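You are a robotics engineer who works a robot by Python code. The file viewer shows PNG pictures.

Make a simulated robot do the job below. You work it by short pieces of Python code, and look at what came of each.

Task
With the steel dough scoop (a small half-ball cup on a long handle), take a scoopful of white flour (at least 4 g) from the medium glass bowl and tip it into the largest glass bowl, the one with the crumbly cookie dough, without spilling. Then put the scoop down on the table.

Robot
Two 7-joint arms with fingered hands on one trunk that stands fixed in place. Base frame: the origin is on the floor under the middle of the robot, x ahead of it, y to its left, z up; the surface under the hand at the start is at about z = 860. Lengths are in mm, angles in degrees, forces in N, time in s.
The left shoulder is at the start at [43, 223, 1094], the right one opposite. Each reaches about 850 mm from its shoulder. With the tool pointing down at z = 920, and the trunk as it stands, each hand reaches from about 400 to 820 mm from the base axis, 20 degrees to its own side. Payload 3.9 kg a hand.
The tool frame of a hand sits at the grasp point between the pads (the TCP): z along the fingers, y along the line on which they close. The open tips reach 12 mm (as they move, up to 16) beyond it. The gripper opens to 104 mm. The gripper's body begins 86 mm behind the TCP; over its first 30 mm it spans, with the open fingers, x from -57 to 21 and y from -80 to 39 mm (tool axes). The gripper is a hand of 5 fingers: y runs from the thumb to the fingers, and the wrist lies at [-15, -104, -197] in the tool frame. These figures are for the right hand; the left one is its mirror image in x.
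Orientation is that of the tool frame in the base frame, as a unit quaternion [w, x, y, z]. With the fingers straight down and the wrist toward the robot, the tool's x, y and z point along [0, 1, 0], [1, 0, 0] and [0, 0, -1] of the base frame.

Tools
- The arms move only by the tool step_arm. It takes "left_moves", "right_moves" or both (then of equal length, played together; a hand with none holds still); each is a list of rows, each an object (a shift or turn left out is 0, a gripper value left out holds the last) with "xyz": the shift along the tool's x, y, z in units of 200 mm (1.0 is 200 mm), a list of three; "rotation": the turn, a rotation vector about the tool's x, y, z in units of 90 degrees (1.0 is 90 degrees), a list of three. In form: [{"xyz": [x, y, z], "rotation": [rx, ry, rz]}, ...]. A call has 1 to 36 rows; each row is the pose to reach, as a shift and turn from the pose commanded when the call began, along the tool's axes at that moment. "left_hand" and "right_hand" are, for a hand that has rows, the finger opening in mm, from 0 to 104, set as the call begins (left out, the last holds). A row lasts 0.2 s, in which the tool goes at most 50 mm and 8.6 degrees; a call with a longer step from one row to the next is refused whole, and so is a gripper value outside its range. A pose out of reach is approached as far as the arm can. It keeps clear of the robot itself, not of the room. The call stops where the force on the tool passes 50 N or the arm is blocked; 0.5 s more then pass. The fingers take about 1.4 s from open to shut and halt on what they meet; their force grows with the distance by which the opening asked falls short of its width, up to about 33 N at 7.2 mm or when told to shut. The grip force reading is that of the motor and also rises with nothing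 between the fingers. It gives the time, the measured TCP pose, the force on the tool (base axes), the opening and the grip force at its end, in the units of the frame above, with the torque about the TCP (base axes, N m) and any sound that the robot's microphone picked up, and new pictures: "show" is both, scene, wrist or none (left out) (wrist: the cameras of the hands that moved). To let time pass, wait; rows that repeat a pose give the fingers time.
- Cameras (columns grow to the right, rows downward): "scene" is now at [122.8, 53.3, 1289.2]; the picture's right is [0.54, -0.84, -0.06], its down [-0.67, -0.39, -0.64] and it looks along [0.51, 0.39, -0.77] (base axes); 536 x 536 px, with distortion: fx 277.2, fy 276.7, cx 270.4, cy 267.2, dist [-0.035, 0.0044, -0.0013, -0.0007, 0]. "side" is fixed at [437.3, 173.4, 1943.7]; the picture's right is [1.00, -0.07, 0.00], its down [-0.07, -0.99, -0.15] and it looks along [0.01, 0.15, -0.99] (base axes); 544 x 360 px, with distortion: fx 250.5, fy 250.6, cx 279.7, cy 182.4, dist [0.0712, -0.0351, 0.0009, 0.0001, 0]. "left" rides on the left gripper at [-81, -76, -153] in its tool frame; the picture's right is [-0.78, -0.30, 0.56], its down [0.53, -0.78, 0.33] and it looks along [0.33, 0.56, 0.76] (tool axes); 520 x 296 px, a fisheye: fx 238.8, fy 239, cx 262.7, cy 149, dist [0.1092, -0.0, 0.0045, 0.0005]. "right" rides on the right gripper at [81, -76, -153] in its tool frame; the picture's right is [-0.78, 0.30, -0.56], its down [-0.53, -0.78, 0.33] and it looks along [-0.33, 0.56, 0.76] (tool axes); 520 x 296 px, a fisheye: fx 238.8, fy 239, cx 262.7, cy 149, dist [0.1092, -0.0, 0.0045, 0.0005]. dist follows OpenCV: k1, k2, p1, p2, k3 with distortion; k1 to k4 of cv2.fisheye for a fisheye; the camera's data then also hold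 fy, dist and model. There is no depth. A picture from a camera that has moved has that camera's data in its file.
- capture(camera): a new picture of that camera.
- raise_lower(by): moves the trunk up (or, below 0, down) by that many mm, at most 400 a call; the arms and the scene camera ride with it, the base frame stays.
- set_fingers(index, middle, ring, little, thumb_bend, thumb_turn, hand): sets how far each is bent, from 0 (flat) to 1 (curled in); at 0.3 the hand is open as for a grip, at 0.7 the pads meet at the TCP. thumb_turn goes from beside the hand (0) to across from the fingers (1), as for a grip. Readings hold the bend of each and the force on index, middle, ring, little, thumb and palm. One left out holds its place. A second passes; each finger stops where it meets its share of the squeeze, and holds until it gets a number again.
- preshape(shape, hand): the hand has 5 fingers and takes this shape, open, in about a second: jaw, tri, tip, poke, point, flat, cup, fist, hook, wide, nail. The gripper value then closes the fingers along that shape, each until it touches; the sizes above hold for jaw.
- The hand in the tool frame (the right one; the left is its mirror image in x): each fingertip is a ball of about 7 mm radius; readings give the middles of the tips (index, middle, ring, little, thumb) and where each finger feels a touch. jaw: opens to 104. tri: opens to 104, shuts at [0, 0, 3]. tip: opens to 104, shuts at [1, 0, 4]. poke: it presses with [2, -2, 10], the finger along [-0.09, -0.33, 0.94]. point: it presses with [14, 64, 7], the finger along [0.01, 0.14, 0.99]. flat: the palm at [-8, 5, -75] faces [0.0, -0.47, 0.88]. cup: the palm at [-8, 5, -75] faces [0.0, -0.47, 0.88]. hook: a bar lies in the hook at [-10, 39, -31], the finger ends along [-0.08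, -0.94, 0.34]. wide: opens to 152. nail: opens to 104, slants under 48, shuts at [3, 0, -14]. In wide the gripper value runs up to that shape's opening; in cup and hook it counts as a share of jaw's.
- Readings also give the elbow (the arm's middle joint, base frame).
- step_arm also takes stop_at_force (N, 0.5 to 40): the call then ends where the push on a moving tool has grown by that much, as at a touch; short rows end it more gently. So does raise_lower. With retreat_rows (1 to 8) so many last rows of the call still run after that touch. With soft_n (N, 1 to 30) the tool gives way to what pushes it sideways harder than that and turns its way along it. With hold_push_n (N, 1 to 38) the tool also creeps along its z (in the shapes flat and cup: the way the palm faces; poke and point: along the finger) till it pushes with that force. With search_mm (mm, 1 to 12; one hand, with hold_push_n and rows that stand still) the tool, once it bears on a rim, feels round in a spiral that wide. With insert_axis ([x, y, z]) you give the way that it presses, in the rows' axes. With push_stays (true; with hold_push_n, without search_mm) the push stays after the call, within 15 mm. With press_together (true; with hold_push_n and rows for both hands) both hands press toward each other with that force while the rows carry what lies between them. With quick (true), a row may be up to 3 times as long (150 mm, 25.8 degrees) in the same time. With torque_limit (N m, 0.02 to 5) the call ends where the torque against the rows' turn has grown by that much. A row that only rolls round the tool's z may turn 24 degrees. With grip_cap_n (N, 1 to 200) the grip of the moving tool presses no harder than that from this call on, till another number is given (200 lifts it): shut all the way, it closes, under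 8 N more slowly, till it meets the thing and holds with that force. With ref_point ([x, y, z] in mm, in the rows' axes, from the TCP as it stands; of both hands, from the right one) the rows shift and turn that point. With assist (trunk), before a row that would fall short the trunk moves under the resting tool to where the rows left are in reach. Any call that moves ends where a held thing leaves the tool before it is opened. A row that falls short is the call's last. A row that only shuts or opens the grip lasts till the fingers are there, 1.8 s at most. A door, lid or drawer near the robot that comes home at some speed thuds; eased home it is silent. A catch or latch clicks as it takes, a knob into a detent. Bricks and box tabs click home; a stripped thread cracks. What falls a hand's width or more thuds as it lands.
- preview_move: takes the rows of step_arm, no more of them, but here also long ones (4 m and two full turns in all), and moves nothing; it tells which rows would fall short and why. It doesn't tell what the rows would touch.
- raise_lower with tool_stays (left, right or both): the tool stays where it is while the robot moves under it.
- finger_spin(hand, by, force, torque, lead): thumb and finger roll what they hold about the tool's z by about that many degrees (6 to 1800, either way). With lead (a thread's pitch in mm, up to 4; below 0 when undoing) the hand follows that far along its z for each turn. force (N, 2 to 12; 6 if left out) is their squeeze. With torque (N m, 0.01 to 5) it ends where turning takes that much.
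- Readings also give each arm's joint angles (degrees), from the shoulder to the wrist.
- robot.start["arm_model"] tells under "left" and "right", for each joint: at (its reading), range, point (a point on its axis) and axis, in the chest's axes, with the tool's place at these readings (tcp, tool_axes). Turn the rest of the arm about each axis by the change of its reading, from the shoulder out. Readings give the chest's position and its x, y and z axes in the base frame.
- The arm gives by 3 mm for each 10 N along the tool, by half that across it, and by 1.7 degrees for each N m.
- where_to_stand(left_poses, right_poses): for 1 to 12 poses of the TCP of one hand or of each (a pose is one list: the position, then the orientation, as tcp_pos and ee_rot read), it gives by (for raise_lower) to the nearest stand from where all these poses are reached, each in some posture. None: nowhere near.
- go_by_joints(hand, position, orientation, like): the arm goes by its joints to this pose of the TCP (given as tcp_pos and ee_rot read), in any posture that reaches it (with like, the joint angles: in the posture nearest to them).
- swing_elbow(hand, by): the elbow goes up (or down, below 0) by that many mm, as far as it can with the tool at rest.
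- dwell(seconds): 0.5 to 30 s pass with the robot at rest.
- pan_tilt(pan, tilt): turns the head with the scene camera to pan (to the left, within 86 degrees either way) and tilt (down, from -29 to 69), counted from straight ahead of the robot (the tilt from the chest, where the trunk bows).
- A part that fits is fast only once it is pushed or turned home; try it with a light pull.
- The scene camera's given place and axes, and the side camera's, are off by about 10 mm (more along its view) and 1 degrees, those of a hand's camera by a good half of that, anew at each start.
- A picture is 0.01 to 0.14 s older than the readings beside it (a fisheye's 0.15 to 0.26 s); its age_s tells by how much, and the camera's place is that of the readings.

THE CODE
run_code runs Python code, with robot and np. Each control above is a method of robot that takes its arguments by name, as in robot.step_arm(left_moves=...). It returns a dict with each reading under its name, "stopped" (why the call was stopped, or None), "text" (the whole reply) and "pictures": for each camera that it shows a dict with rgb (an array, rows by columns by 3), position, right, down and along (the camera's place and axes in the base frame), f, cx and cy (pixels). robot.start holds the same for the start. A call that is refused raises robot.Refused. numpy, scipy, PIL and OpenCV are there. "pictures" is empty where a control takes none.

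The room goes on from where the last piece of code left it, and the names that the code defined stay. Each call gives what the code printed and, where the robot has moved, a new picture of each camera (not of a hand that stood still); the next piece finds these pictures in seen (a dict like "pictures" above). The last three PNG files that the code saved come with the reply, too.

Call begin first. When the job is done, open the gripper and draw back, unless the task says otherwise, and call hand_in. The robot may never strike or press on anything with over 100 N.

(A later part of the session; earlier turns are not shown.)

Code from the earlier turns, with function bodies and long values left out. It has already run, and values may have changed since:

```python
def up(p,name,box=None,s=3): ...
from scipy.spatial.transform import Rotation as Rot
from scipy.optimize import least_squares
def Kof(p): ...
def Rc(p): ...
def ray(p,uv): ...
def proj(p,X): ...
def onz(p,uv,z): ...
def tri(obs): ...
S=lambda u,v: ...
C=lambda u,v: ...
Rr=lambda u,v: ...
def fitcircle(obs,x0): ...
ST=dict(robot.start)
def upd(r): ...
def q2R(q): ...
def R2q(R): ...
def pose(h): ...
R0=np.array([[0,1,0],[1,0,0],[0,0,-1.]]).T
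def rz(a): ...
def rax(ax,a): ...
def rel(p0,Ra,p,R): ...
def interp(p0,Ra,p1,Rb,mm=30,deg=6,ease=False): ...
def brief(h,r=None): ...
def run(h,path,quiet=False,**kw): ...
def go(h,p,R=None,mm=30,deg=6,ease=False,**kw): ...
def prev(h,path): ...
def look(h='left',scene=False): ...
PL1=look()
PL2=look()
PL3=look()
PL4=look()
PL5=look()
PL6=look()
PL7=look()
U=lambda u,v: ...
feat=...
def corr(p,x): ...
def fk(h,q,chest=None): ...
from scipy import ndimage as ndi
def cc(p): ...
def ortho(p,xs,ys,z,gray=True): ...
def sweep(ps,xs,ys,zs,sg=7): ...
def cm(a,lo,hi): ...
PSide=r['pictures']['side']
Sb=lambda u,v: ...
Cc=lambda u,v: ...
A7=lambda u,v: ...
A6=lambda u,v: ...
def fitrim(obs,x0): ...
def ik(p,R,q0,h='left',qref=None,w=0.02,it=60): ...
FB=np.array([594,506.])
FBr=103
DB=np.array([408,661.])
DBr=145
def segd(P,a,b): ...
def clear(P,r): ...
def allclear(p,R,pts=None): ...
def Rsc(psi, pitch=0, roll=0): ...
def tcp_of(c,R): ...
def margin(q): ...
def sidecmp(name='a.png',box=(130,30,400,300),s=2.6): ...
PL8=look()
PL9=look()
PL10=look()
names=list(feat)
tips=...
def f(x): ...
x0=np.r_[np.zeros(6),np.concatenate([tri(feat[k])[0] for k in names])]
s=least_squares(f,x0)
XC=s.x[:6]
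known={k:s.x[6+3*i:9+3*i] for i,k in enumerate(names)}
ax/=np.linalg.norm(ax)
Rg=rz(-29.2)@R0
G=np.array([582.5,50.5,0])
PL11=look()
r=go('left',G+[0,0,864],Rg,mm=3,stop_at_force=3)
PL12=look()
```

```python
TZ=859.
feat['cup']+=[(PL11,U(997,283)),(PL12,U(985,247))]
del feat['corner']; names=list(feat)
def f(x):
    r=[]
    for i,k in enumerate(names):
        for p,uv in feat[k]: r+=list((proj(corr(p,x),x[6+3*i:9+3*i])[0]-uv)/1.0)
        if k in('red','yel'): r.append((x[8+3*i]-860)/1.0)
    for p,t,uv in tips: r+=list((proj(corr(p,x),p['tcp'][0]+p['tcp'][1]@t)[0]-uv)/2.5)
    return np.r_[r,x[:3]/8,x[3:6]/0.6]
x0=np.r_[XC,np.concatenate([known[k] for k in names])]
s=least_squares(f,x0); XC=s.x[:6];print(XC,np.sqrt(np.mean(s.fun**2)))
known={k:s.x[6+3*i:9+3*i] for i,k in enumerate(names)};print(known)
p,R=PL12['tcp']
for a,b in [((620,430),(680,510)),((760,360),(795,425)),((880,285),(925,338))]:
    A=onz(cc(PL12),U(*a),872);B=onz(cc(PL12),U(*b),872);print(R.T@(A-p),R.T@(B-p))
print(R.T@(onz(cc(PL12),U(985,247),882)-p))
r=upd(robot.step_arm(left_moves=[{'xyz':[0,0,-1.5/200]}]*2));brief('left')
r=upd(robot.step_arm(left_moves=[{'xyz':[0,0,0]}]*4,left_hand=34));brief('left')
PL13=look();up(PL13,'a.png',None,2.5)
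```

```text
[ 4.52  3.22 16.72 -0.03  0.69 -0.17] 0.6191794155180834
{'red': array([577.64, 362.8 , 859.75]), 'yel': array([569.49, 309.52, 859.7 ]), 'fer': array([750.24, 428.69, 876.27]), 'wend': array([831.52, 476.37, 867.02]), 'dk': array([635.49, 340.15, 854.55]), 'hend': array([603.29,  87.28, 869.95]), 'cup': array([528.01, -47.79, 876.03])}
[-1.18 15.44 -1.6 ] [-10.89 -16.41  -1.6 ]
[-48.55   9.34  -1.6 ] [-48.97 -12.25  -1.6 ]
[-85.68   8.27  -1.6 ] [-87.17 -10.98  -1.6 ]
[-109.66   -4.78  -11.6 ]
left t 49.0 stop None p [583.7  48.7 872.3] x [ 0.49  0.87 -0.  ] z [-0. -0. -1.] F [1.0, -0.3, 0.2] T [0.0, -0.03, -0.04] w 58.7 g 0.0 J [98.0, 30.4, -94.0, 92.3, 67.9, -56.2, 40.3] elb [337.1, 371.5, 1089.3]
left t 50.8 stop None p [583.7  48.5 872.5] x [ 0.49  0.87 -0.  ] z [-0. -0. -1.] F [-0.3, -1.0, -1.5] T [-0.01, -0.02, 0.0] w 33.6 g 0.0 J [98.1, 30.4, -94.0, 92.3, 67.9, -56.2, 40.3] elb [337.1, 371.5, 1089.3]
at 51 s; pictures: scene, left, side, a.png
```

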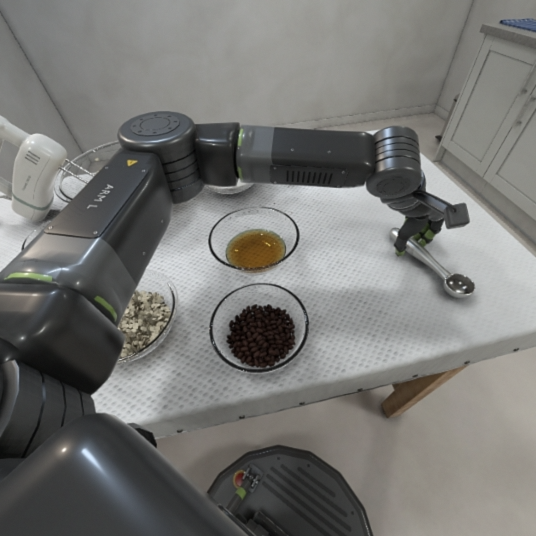

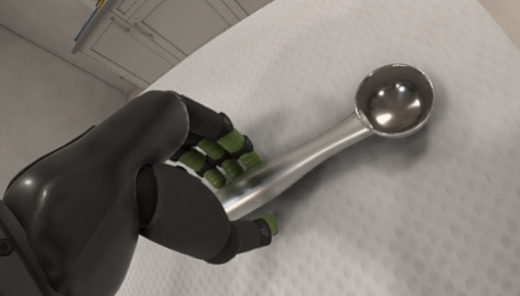

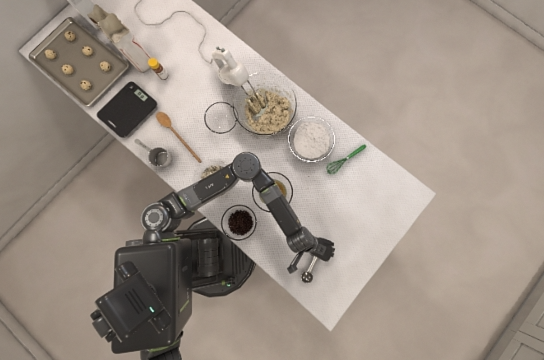

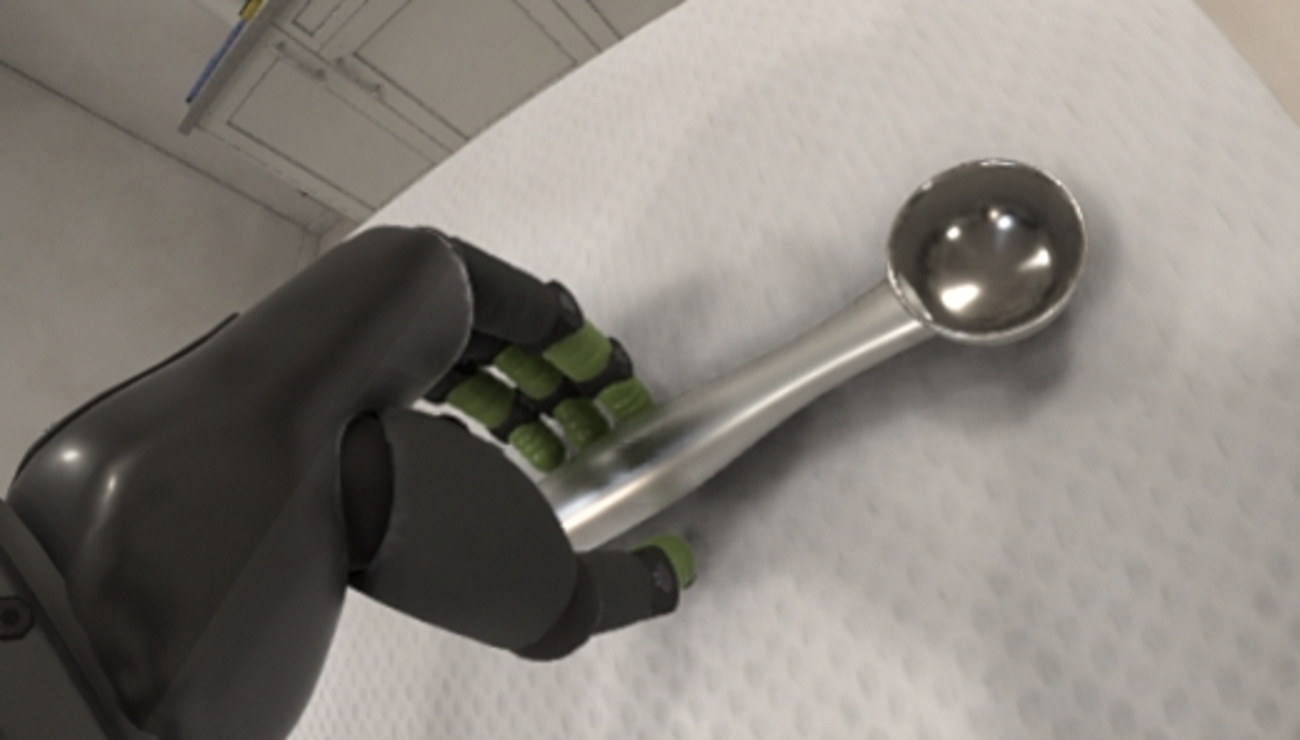

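```python
r=upd(robot.step_arm(left_moves=[{'xyz':[0,0,0]}]*6,left_hand=0,grip_cap_n=25));brief('left');print(r['text'])
PL14=look();up(PL14,'a.png',None,2.5)
p,R=pose('left');GP=(p.copy(),R.copy())
r=go('left',p+[0,0,40],mm=8);print(ST['left_finger forces'],ST['left_fingertips'])
PL15=look();up(PL15,'b.png',None,2.5)
```

```text
left t 53.5 stop None p [583.8  48.5 872.3] x [ 0.49  0.87 -0.  ] z [-0. -0. -1.] F [-0.4, 0.1, -0.1] T [0.02, 0.0, 0.0] w 17.9 g 25.0 J [98.0, 30.4, -94.0, 92.3, 67.8, -56.3, 40.4] elb [337.1, 371.5, 1089.3]
time_s: 53.5
left_tcp_pos: [583.8, 48.5, 872.3]
left_ee_rot: [0.0, 0.862, 0.507, -0.001]
left_wrist_force: [-0.4, 0.1, -0.1]
left_mean force: [0.09, -0.14, 0.07]
left_torque: [0.02, 0.0, 0.0]
left_gripper_width: 17.9
left_grasp_force: 25.0
left_shape: jaw
left_bend: [0.63, 0.64, 0.64, 0.67, 0.62, 1.0]
left_finger forces: [12.2, 5.2, 3.3, 0.1, 22.1, 0.0]
left_fingertips: [[-6.4, 15.4, 4.0], [10.4, 16.4, 3.1], [26.7, 16.3, -0.6], [43.3, 13.7, -12.7], [-3.0, -15.7, 1.9]]
left_touch: [[-7.0, 13.6, 3.1], [10.5, 12.3, 0.6], [26.5, 11.6, -2.3], -, [-1.8, -11.7, 1.0]]
left_joint angles: [98.0, 30.4, -94.0, 92.3, 67.8, -56.3, 40.4]
left_elbow: [337.1, 371.5, 1089.3]
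right_tcp_pos: [400.6, -299.8, 1096.4]
right_ee_rot: [-0.001, 0.707, 0.708, 0.001]
right_wrist_force: [-0.3, -0.5, 0.2]
right_mean force: [-0.02, 0.02, -0.16]
right_torque: [-0.01, 0.0, -0.02]
right_gripper_width: 103.7
right_grasp_force: 0.0
right_shape: jaw
right_bend: [0.3, 0.3, 0.3, 0.3, 0.3, 0.97]
right_finger forces: [0.1, 0.0, 0.0, 0.0, 0.0, 0.0]
right_fingertips: [[5.4, 58.2, 2.5], [-11.2, 59.4, 4.0], [-28.1, 58.7, 0.0], [-43.3, 57.5, -18.6], [0.4, -59.2, 1.8]]
right_joint angles: [141.7, 73.2, -95.3, 122.7, -87.1, 90.4, -130.7]
right_elbow: [125.1, -532.9, 1164.7]
left joints allow a turn about the tool's z of: [100.0, -140.0]
trunk travel left (down, up): [-207.0, 185.0]
chest position: [7.1, -1.2, 1089.8]
chest axes: [[0.9923, 0.0001, -0.124], [0.0, 1.0, 0.0011], [0.124, -0.001, 0.9923]]
head pan, tilt: [33.1, 44.8]
left t 55.4 stop None p [582.2  49.9 911.4] x [0.49 0.87 0.  ] z [-0.  0. -1.] F [0.4, 0.4, -0.7] T [0.02, -0.01, -0.01] w 18.0 g 24.7 J [101.2, 30.4, -91.5, 92.2, 71.7, -60.0, 38.4] elb [335.5, 371.7, 1107.9]
[11.9, 5.4, 3.5, 1.5, 23.3, 0.1] [[-6.4, 15.4, 4.0], [10.4, 16.4, 3.1], [26.7, 16.3, -0.6], [42.2, 12.7, -11.7], [-1.0, -16.4, 2.5]]
at 56 s; pictures: scene, left, side, a.png, b.png
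```

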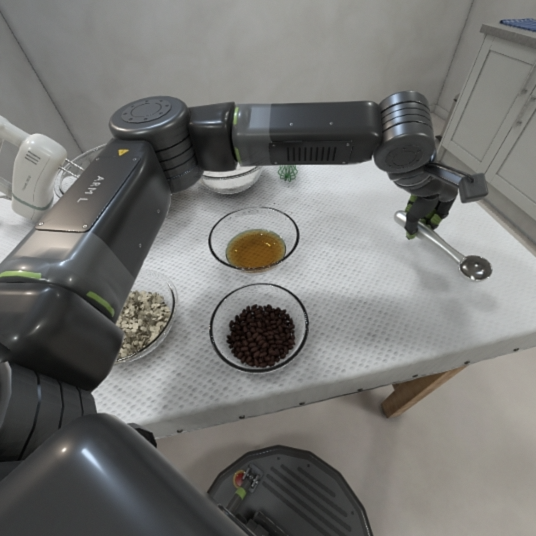

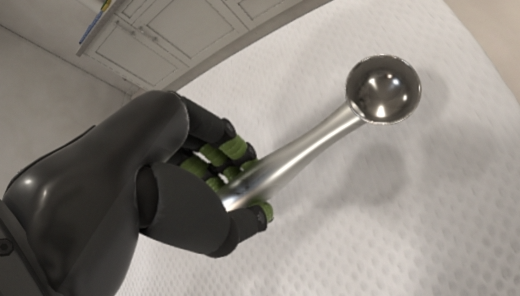

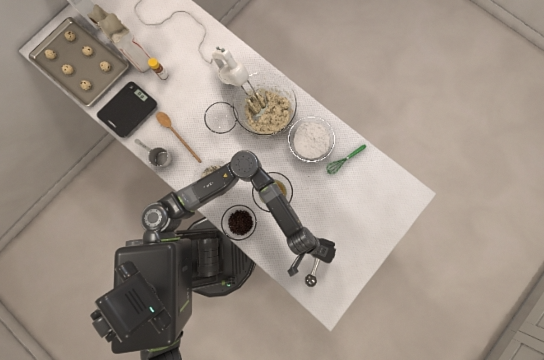

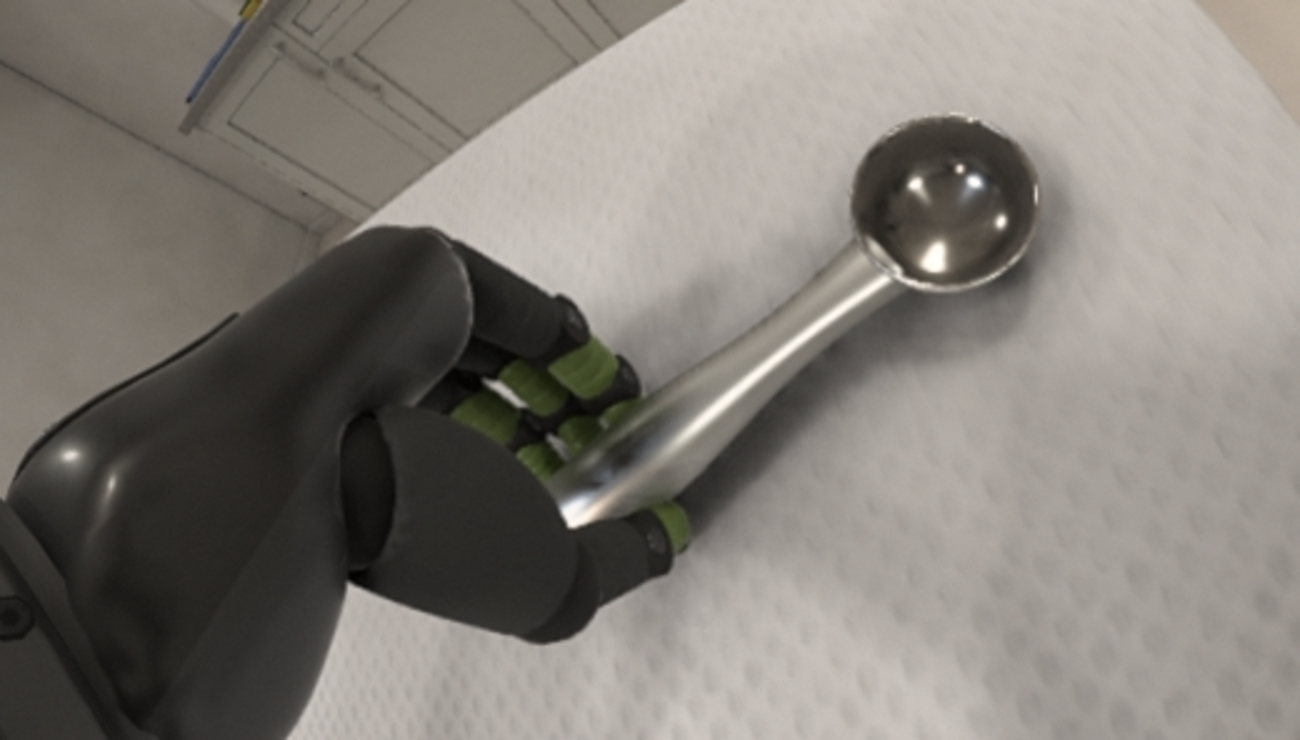

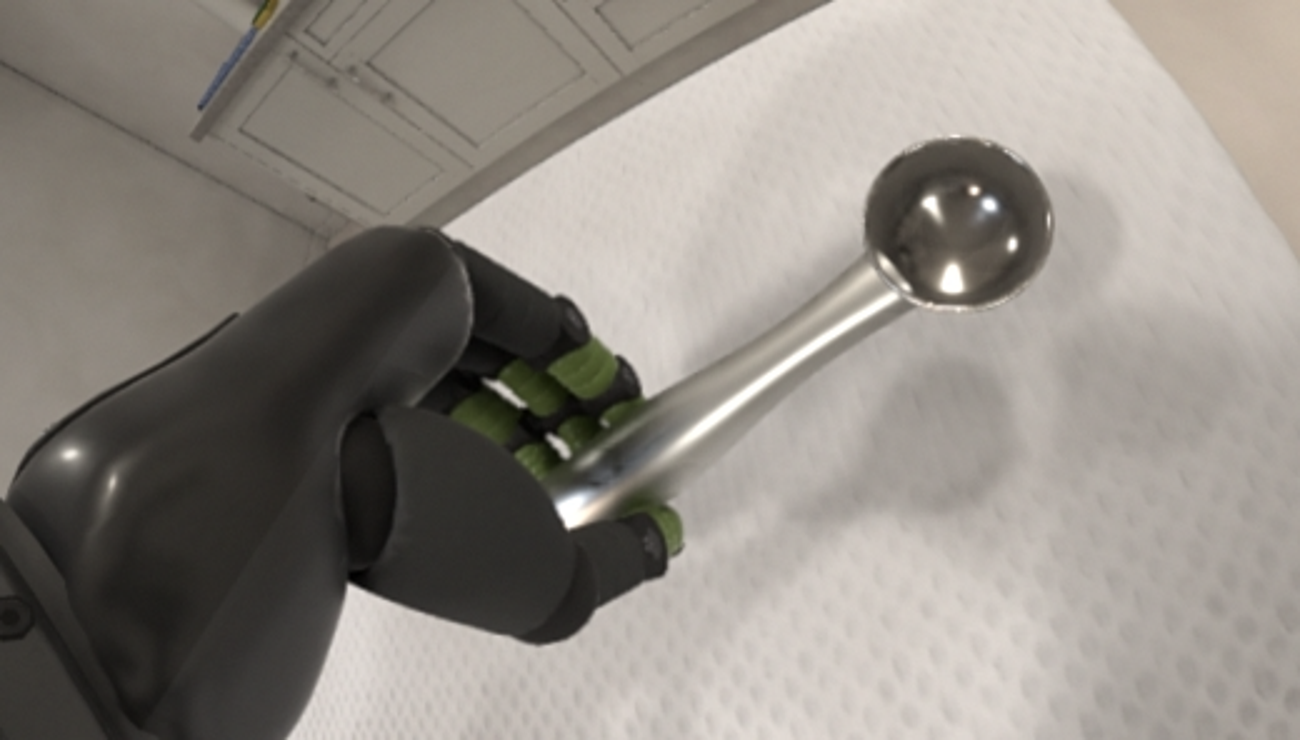

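```python
def rimpts(p,c,r0):
    g=p['rgb'].astype(np.float32).mean(2);out=[]
    for a in np.radians(np.arange(0,360,10)):
        rr=np.arange(r0*.75,r0*1.25,.25);u=c[0]+rr*np.cos(a);v=c[1]+rr*np.sin(a)
        pr=ndi.map_coordinates(g,[v,u],order=1);d=np.gradient(ndi.gaussian_filter1d(pr,2));i=d.argmax()
        out.append((u[i],v[i]))
    return out
def fitrim(obs,x0,rfix=None):
    def f(x):
        n=np.array([x[4],x[5],1.]);n/=np.linalg.norm(n);r=[]
        for p,pts in obs:
            for uv in pts:
                o,d=ray(p,uv);X=o+d*((x[:3]-o)@n)/(d@n);r.append(np.linalg.norm(X-x[:3])-x[3])
        if rfix: r.append((x[3]-rfix)*20)
        return r
    s=least_squares(f,x0,loss='soft_l1',f_scale=.3);return s.x,round(float(np.median(abs(s.fun))),2)
obs=[(cc(p),rimpts(p,c,r)) for p,c,r in [(PL6,U(1098,194),18),(PL7,U(1030,314),23),(PL9,U(944,617),28),(PL10,U(996,336),28),(PL11,U(997,283),33),(PL12,U(985,247),37)]]
print(fitrim(obs,[528,-48,880,22,0,0]))
for o in obs: print(fitrim([o],[528,-48,880,22,0,0],22))
def inhand(p,c,r0,rf):
    out=[]
    for n0 in ((0,0),(.3,.3),(-.5,-.5)):
        q=dict(cc(p));t,R=p['tcp'];F=np.diag([1,-1,-1.])
        q['position']=F@R.T@(q['position']-t)
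        for k in('right','down','along'): q[k]=F@R.T@q[k]
        x,e=fitrim([(q,rimpts(p,c,r0))],[-112,0,10,rf,*n0],rf);n=np.array([x[4],x[5],1]);n/=np.linalg.norm(n)
        out.append((F@x[:3],F@n,e))
    return out
for o in inhand(PL12,U(985,247),37,22): print('before',o)
for o in inhand(PL15,U(958,222),36,22): print('held',o)
xs=np.arange(490,700,1.);ys=np.arange(400,610,1.);zs=np.arange(870,950,1.5)
H,Sx=sweep([cc(p) for p in (PL1,PL2,PL3,PL4)],xs,ys,zs)
print(xs[30:181:15]);print(np.c_[ys[30:181:15],H[30:181:15,30:181:15]][::-1])
print('flour rim outer',fitcircle([(cc(PL1),[U(996,300),U(930,450),U(820,493),U(662,350)]),(cc(PL2),[U(1197,205),U(1120,345),U(1000,378),U(848,230)]),(cc(PL3),[U(1150,440),U(1080,610),U(920,675),U(698,450),U(920,222)]),(cc(PL4),[U(1014,450),U(950,600),U(810,666),U(830,248)])],[590,500,950,95]))
print('dough rim',fitcircle([(cc(PL2),[U(1010,355),U(1200,440),U(1280,660),U(800,400),U(690,560)]),(cc(PL1),[U(840,505),U(930,600),U(975,720),U(487,700)]),(cc(PL3),[U(620,553),U(760,610),U(848,720),U(408,720)]),(cc(PL4),[U(612,560),U(570,400),U(570,690)])],[400,650,980,135]))
```

```text
(array([528.09, -47.47, 881.  ,  22.13,  -0.07,   0.06]), 0.58)
(array([528.57, -45.68, 885.5 ,  22.  ,  -0.02,   0.05]), 0.33)
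(array([528.  , -46.22, 882.95,  22.  ,  -0.08,   0.03]), 0.23)
(array([527.73, -48.46, 887.76,  22.  ,   0.12,   0.23]), 0.19)
(array([527.83, -47.44, 881.58,  22.  ,  -0.09,   0.07]), 0.25)
(array([527.07, -46.82, 883.13,  22.  ,  -0.06,   0.05]), 0.17)
(array([527.56, -44.82, 882.82,  22.  ,  -0.04,   0.07]), 0.13)
before (array([-109.74,   -2.65,  -12.42]), array([ 0.05, -0.07, -1.  ]), 0.13)
before (array([-109.74,   -2.65,  -12.42]), array([ 0.05, -0.07, -1.  ]), 0.13)
before (array([-108.89,   -4.65,  -10.95]), array([ 0.35, -0.77, -0.54]), 0.14)
held (array([-109.5 ,    7.07,  -11.99]), array([-0.15, -0.23, -0.96]), 0.21)
held (array([-107.66,    5.92,  -10.49]), array([ 0.51, -0.68, -0.52]), 0.21)
held (array([-107.66,    5.92,  -10.49]), array([ 0.51, -0.68, -0.52]), 0.21)
[520. 535. 550. 565. 580. 595. 610. 625. 640. 655. 670.]
[[580.  912.  931.5 897.  901.5 915.  918.  919.5 919.5 928.5 876.  942. ]
 [565.  949.5 907.5 909.  909.  910.5 916.5 921.  925.5 925.5 919.5 942. ]
 [550.  903.  904.5 903.  906.  909.  916.5 919.5 928.5 928.5 928.5 918. ]
 [535.  897.  897.  898.5 901.5 906.  915.  919.5 924.  928.5 928.5 919.5]
 [520.  895.5 897.  897.  900.  903.  910.5 918.  922.5 927.  927.  922.5]
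 [505.  897.  898.5 897.  900.  903.  910.5 916.5 921.  924.  924.  924. ]
 [490.  895.5 897.  897.  898.5 900.  906.  910.5 915.  916.5 921.  921. ]
 [475.  897.  895.5 897.  897.  898.5 903.  904.5 910.5 912.  919.5 919.5]
 [460.  931.5 895.5 894.  895.5 897.  898.5 901.5 906.  906.  916.5 906. ]
 [445.  931.5 930.  892.5 891.  894.  898.5 900.  903.  901.5 907.5 931.5]
 [430.  939.  930.  933.  891.  892.5 895.5 897.  900.  900.  945.  883.5]]
flour rim outer (array([593.51, 506.07, 935.98, 102.99]), array([-0.6,  0.3, -1.4,  0.1,  0.2,  0.1,  2.5, -3. , -1.8,  0.2,  0.5, -0.2,  1.8, -0.1,  0.2,  0.1,  1.2]))
dough rim (array([407.94, 662.63, 956.44, 145.62]), array([-2.3,  3.2, -0.8,  0. , -4.2,  1.6, -0.8, -2.7, -1.8, -1.6, -0.1, -1.8,  5.9,  5.9,  0.5, -1. ]))
at 56 s; pictures: none, as the robot has not moved
```

```python
CUP=np.array([-109.5,7,-12.])
FBz=937;DBz=962
BOWLS=[(FB,FBz,FBr,'flour'),(DB,DBz,DBr,'dough'),(np.array([418,298.]),925,84,'honey'),(np.array([273,190.]),917,71,'choc'),(np.array([200,365.]),920,76,'nuts'),(np.array([220,600.]),930,70,'empty')]
go('left',[570,60,1000],mm=20)
R=Rsc(-20);prev('left',[(tcp_of([450,10,1100],R),R)])
go('left',tcp_of([450,10,1100],R),R,mm=20,deg=4)
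r=upd(robot.pan_tilt(pan=-5,tilt=30));PS2=dict(r['pictures']['scene']);PS2['tcp']=pose('left')
uv=proj(PS2,pose('left')[0]+pose('left')[1]@CUP)[0];print(uv)
up(PS2,'a.png',(int(uv[0])-120,int(uv[1])-60,int(uv[0])+60,int(uv[1])+50),7)
PL16=look();up(PL16,'b.png',None,2.5)
```

```text
left t 57.3 stop stopped in row 5 (left hand): the held thing left the tool; the commanded pose is now the measured one p [575.4  55.5 973.7] x [ 0.49  0.87 -0.  ] z [-0. -0. -1.] F [0.3, -0.7, 0.2] T [0.01, -0.02, -0.02] w 0.0 g 0.1 J [107.0, 31.3, -88.2, 92.6, 78.0, -65.5, 36.2] elb [330.4, 376.4, 1134.6]
every row is in reach
left fingertips at the last pose, as now bent (base frame): [[482.0, 109.0, 1085.0], [489.0, 124.0, 1085.0], [493.0, 141.0, 1089.0], [500.0, 153.0, 1101.0], [474.0, 118.0, 1086.0]]
left t 60.1 stop None p [ 478.9  116.3 1087.4] x [0.35 0.94 0.  ] z [ 0.  0. -1.] F [0.4, 0.7, -0.6] T [0.02, -0.01, 0.01] w 0.0 g 24.9 J [120.8, 43.3, -82.3, 109.3, 87.1, -81.8, 48.5] elb [273.5, 432.7, 1191.8]
[233.   259.89]
at 62 s; pictures: scene, left, side, a.png, b.png
```

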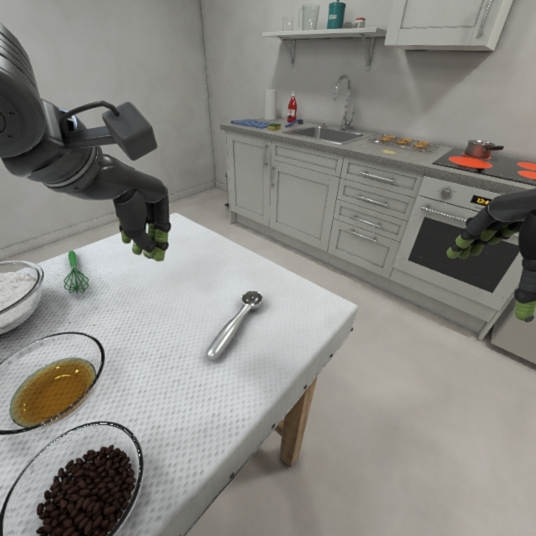

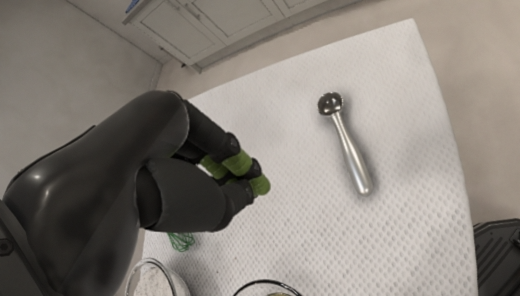

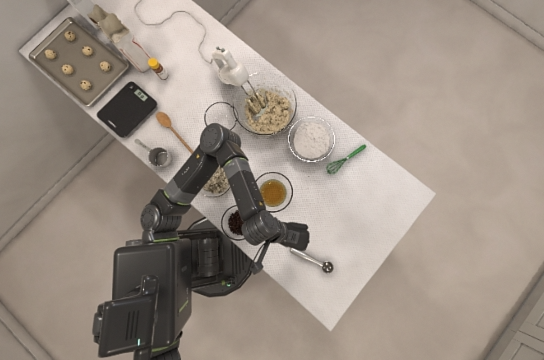

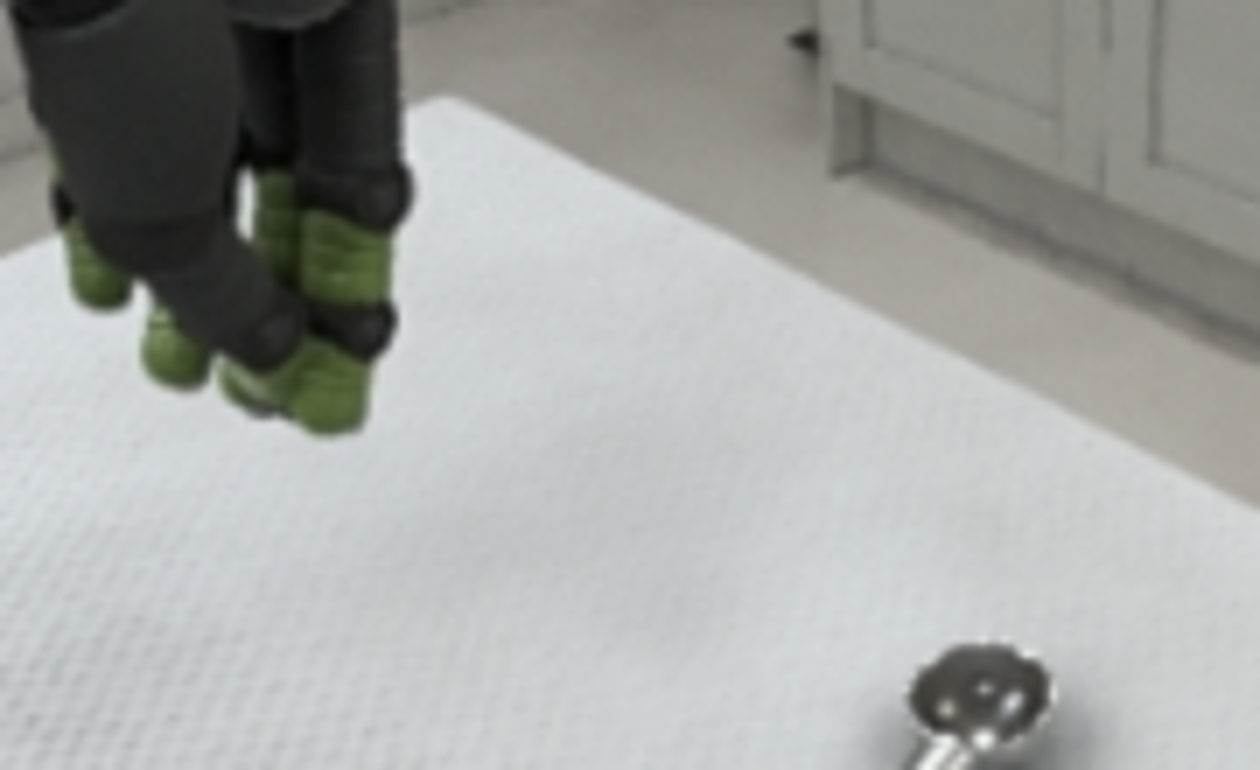

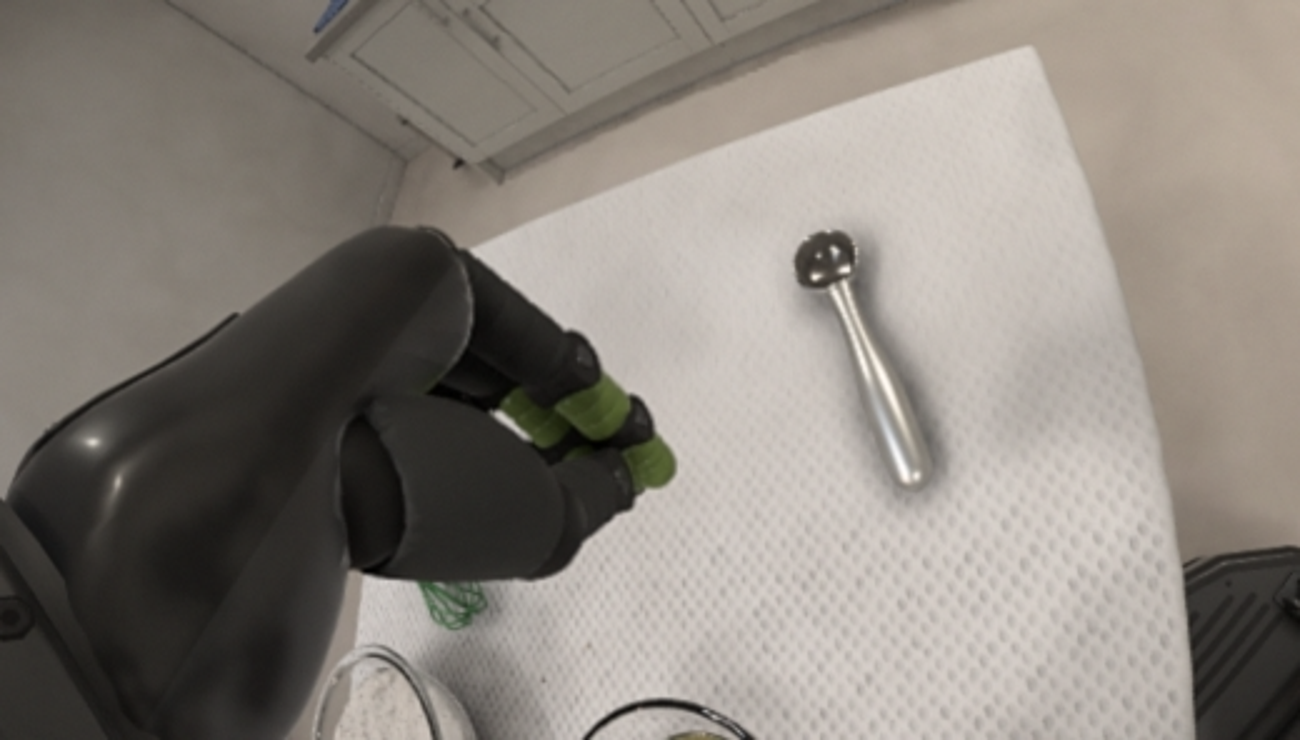

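```python
class Halt(Exception): pass
_run=run
def run(h,path,quiet=False,ok=False,**kw):
    r=_run(h,path,quiet,**kw)
    if r['stopped'] and not ok: raise Halt(r['stopped'])
    return r
cup=onz(cc(PL16),U(826,259),882);he=onz(cc(PL16),U(912,472),871);print(cup,he,np.linalg.norm(cup-he))
ax=he-cup;ax[2]=0;ax/=np.linalg.norm(ax);psi=np.degrees(np.arctan2(-ax[0],ax[1]));print(psi)
G=cup+108*ax;G[2]=872
q=np.array(ST['left_joint angles'])
for ps,z in ((0,1000),(30,1000),(psi,960),(psi,872)):
    R=Rsc(ps);q,e,pts=ik([G[0],G[1],z],R,q,it=150);print(ps,q.round(),round(e,1),pts[3].round(),allclear(np.array([G[0],G[1],z]),R,pts))
prev('left',[([G[0],G[1],1000],Rsc(20)),([G[0],G[1],960],Rsc(psi)),(G,Rsc(psi))])
```

```text
[613.46 -15.2  882.  ] [479.31  60.37 871.  ] 154.36607000322226
60.603006628467874
0 [111.  26. -87. 104.  68. -88.  78.] 0.0 [ 340.  345. 1163.] (np.float64(128.0), 'table', 19)
30 [ 116.   16.  -93.   96.   73. -102.  106.] 0.0 [ 348.  293. 1192.] (np.float64(128.0), 'table', 19)
60.603006628467874 [ 115.    7. -102.   84.   83. -109.  132.] 0.0 [ 357.  239. 1189.] (np.float64(88.0), 'table', 19)
60.603006628467874 [ 105.    7. -104.   86.   74. -106.  137.] 0.0 [ 370.  239. 1130.] (np.float64(0.0), 'table', 19)
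every row is in reach
left fingertips at the last pose, as now bent (base frame): [[526.0, 35.0, 870.0], [513.0, 47.0, 870.0], [498.0, 53.0, 873.0], [487.0, 62.0, 885.0], [520.0, 41.0, 873.0]]
at 62 s; pictures: scene, side
```

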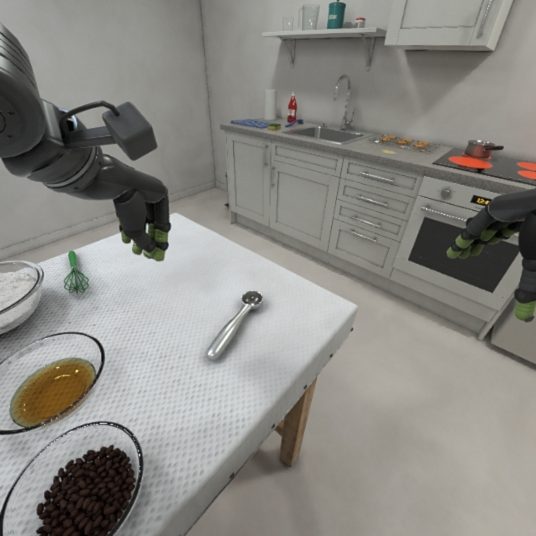

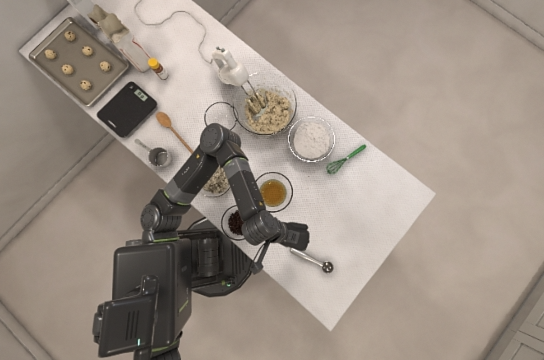

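```python
r=upd(robot.preshape(shape='tri',hand='left'));print(ST['left_fingertips'],ST['left_bend'])
go('left',[G[0],G[1],1000],Rsc(20),left_hand=55)
go('left',[G[0],G[1],950],Rsc(psi))
PL17=look();up(PL17,'a.png',None,2.5)
go('left',[G[0],G[1],905],Rsc(psi),mm=15);print(ST['left_fingertips'],ST['left_bend'])
PL18=look();up(PL18,'b.png',None,2.5)
r=upd(robot.pan_tilt(pan=0,tilt=45));PS2=dict(r['pictures']['scene'])
uv=proj(PS2,G)[0]
up(PS2,'c.png',(int(uv[0])-80,int(uv[1])-90,int(uv[0])+100,int(uv[1])+50),7)
```

```text
[[-7.9, 51.5, 4.9], [8.9, 55.0, 4.9], [25.0, -7.7, -53.4], [36.1, -8.6, -59.0], [-0.1, -54.5, 2.6]] [0.34, 0.33, 0.94, 0.94, 0.33, 1.0]
left t 65.0 stop None p [ 521.1   38.2 1002.3] x [-0.34  0.94 -0.  ] z [ 0. -0. -1.] F [0.3, 0.9, 0.1] T [0.01, -0.03, -0.04] w 54.3 g 0.0 J [117.0, 19.3, -94.0, 99.5, 72.4, -95.2, 97.9] elb [341.3, 311.1, 1194.3]
left t 66.8 stop None p [518.8  35.4 949.4] x [-0.87  0.49  0.  ] z [-0.  0. -1.] F [-1.0, -1.1, 0.7] T [0.0, -0.01, -0.03] w 54.3 g 0.0 J [117.9, 5.7, -105.2, 84.7, 85.9, -106.1, 133.8] elb [353.0, 234.4, 1194.6]
left t 68.3 stop None p [517.4  38.1 903.2] x [-0.87  0.5  -0.01] z [ 0.   -0.01 -1.  ] F [0.4, -0.1, 0.1] T [0.0, 0.05, -0.03] w 54.3 g 0.1 J [113.7, 6.1, -108.2, 87.0, 82.6, -101.9, 136.9] elb [360.4, 239.2, 1173.9]
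[[-8.7, 35.1, 4.2], [8.5, 33.4, 3.6], [24.8, -6.8, -55.4], [35.7, -7.9, -61.7], [-0.1, -35.0, 2.8]] [0.49, 0.49, 0.95, 0.96, 0.49, 1.0]
at 70 s; pictures: scene, left, side, a.png, b.png, c.png
```

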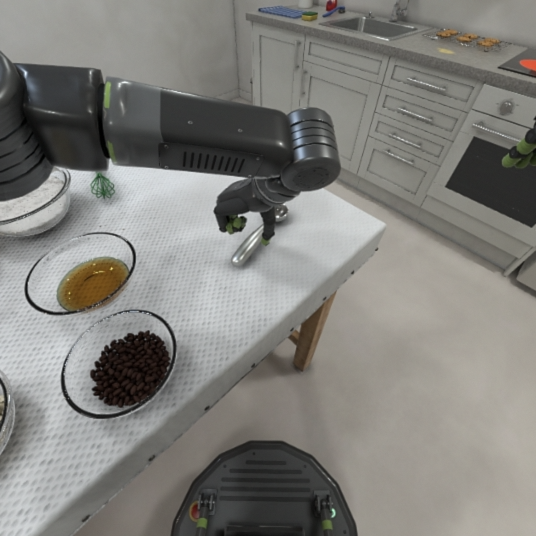

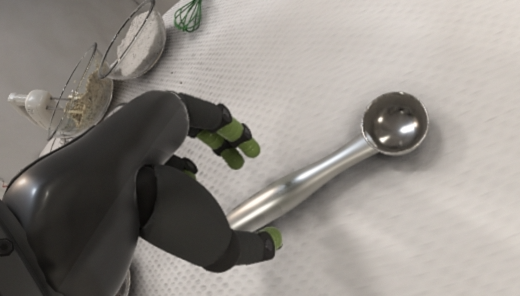

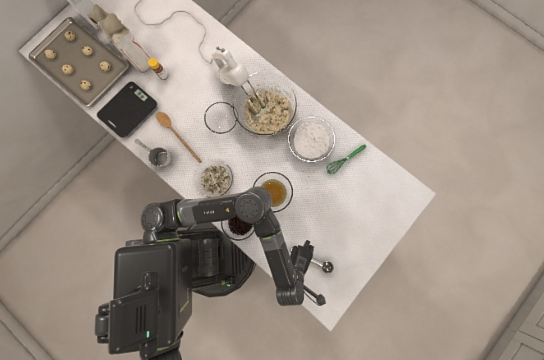

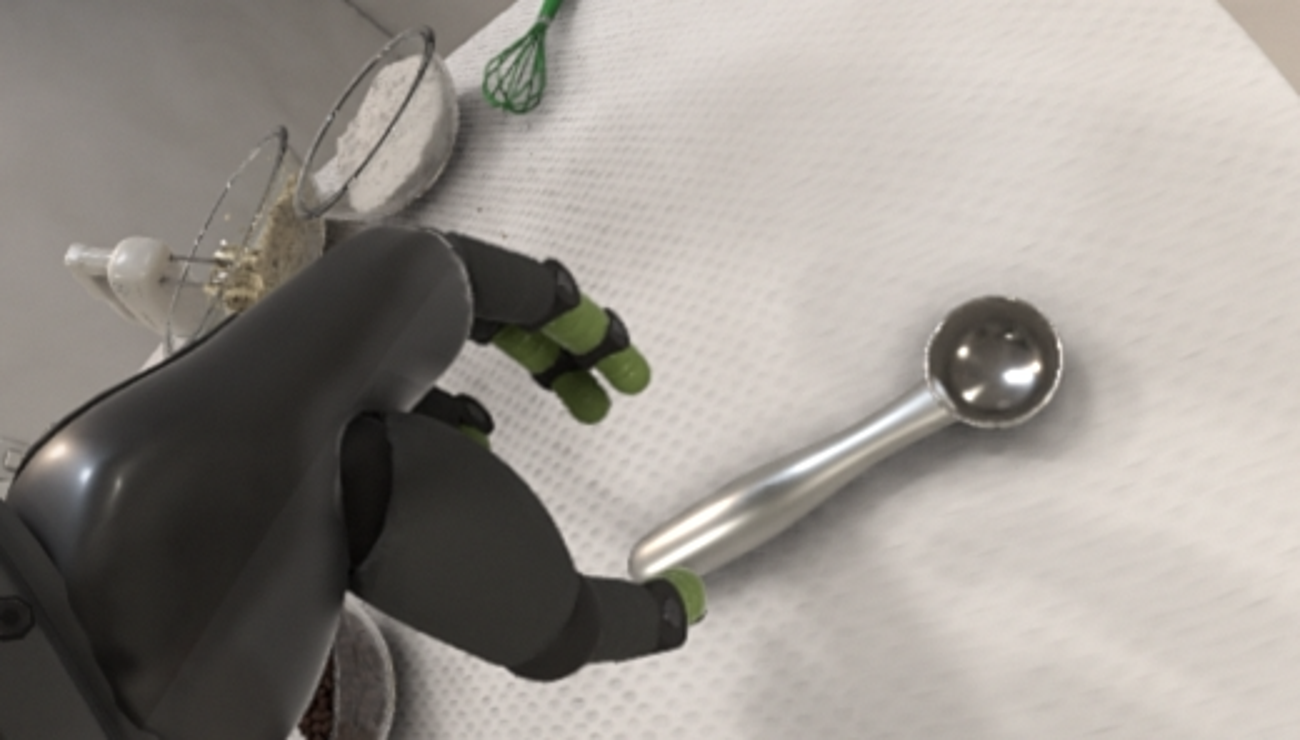

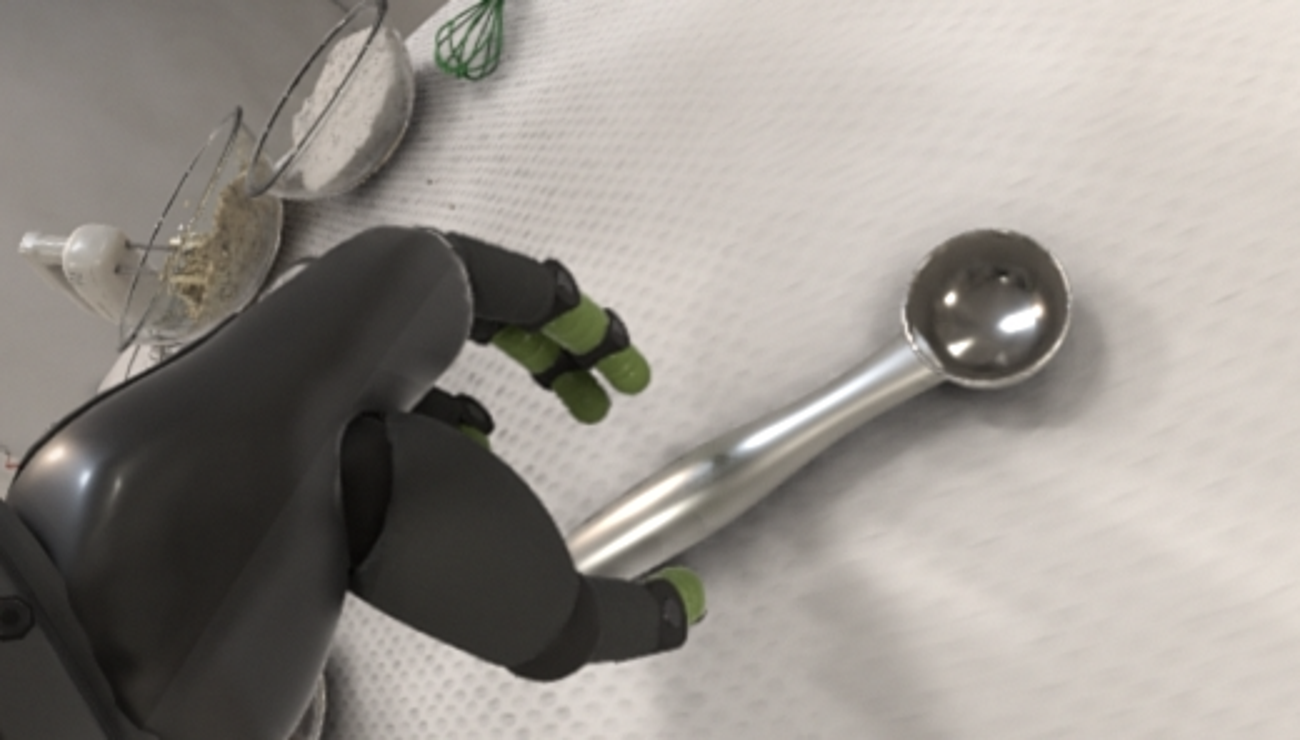

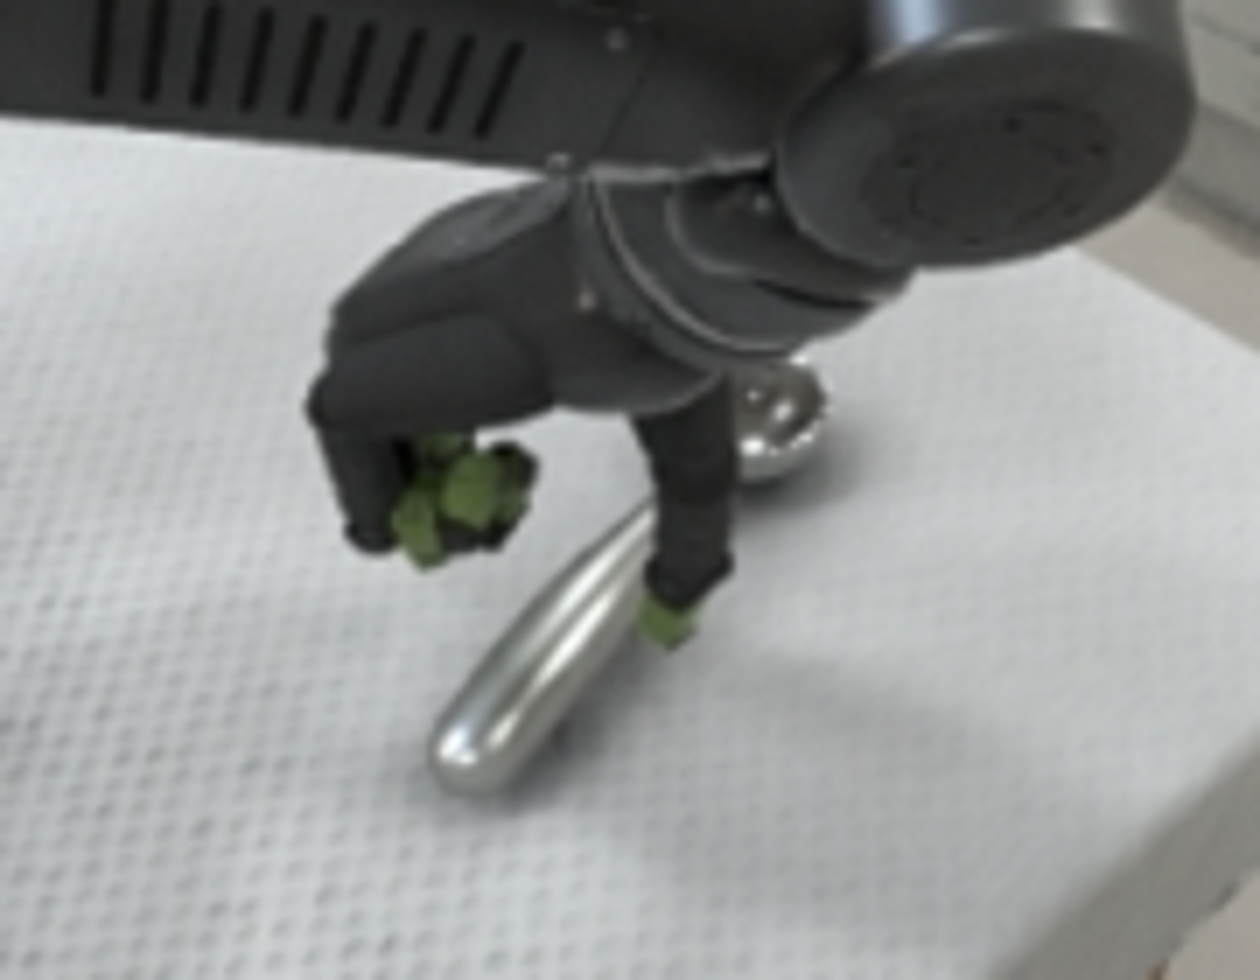

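```python
CMD={}
def cmd(h): return CMD.get(h) or pose(h)
def run(h,path,quiet=False,ok=False,**kw):
    for i in range(0,len(path),36):
        p0,Ra=cmd(h);seg=path[i:i+36]
        r=upd(robot.step_arm(**{h+'_moves':[rel(p0,Ra,p,R) for p,R in seg]},**kw))
        pm,Rm=pose(h);pt,Rt=np.array(seg[-1][0],float),seg[-1][1]
        if r['stopped'] or np.linalg.norm(pm-pt)>6: CMD[h]=(pm,Rm)
        else: CMD[h]=(pt+.3*(pm-pt),Rt@Rot.from_rotvec(.3*Rot.from_matrix(Rt.T@Rm).as_rotvec()).as_matrix())
        if r['stopped']: break
    if not quiet: brief(h)
    if r['stopped'] and not ok: raise Halt(r['stopped'])
    return r
def go(h,p,R=None,mm=30,deg=6,ease=False,**kw):
    p0,Ra=cmd(h)
    if R is None: R=Ra
    return run(h,interp(p0,Ra,np.array(p,float),R,mm,deg,ease),**kw)
def hold(n=3,h='left',**kw):
    r=upd(robot.step_arm(**{h+'_moves':[{'xyz':[0,0,0]}]*n},**kw));return r
def fing(): print('w',ST['left_gripper_width'],'g',ST['left_grasp_force'],'ff',ST['left_finger forces'],'tips',[ST['left_fingertips'][i] for i in(0,1,4)],'touch',ST.get('left_touch'),'mF',ST.get('left_mean force'),'stop',ST['stopped'])
cup=(onz(cc(PL17),U(995,361),882)+onz(cc(PL18),U(988,307),882))/2
he=onz(cc(PL17),U(655,557),871);print(onz(cc(PL17),U(995,361),882),onz(cc(PL18),U(988,307),882),he)
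m=(onz(cc(PL18),U(670,462),872)+onz(cc(PL18),U(715,535),872))/2;print(m)
ax=he-cup;ax[2]=0;ax/=np.linalg.norm(ax);psi=np.degrees(np.arctan2(-ax[0],ax[1]));print(psi)
G=cup+108*ax;G[2]=872;print(G,np.cross(ax,m-G)[2])
Rg2=Rsc(psi)
go('left',[G[0],G[1],885],Rg2,mm=8,left_hand=44)
go('left',[G[0],G[1],866],Rg2,mm=2.5,stop_at_force=2,ok=True);fing()
PL19=look();up(PL19,'a.png',None,2.5)
```

```text
[612.08 -18.06 882.  ] [612.82 -18.83 882.  ] [480.78  60.58 871.  ]
[520.26  35.95 872.  ]
59.02791928930996
[519.85  37.13 872.  ] 0.8072650259483949
left t 70.9 stop None p [521.8  38.1 885.2] x [-0.86  0.51  0.  ] z [ 0.  0. -1.] F [-0.5, -0.7, -0.1] T [-0.02, -0.01, 0.01] w 38.5 g 0.0 J [111.8, 5.4, -109.4, 86.2, 80.7, -100.8, 136.5] elb [364.0, 233.3, 1164.7]
left t 73.0 stop stopped in row 8 (left hand): the force on the tool changed by as much as was asked; the commanded pose now lies on the row's line, as far along as the tool got p [523.5  36.4 871.6] x [-0.86  0.51 -0.  ] z [ 0.  0. -1.] F [-0.6, 0.4, 0.1] T [0.0, 0.0, 0.02] w 43.0 g 0.1 J [110.4, 5.2, -109.9, 86.2, 79.6, -100.1, 137.3] elb [368.6, 232.9, 1154.2]
w 43.0 g 0.1 ff [0.3, 0.0, 0.1, 0.0, 0.2, 0.0] tips [[-7.8, 28.6, 3.9], [9.0, 28.6, 4.2], [0.4, -30.0, 3.1]] touch [[-5.5, 13.9, 1.9], [10.1, 12.3, 1.2], [26.8, 11.9, -1.4], [40.5, 8.9, -11.0], [-0.7, -11.7, 1.0]] mF [0.09, -0.14, 0.07] stop stopped in row 8 (left hand): the force on the tool changed by as much as was asked; the commanded pose now lies on the row's line, as far along as the tool got
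at 73 s; pictures: scene, left, side, a.png
```

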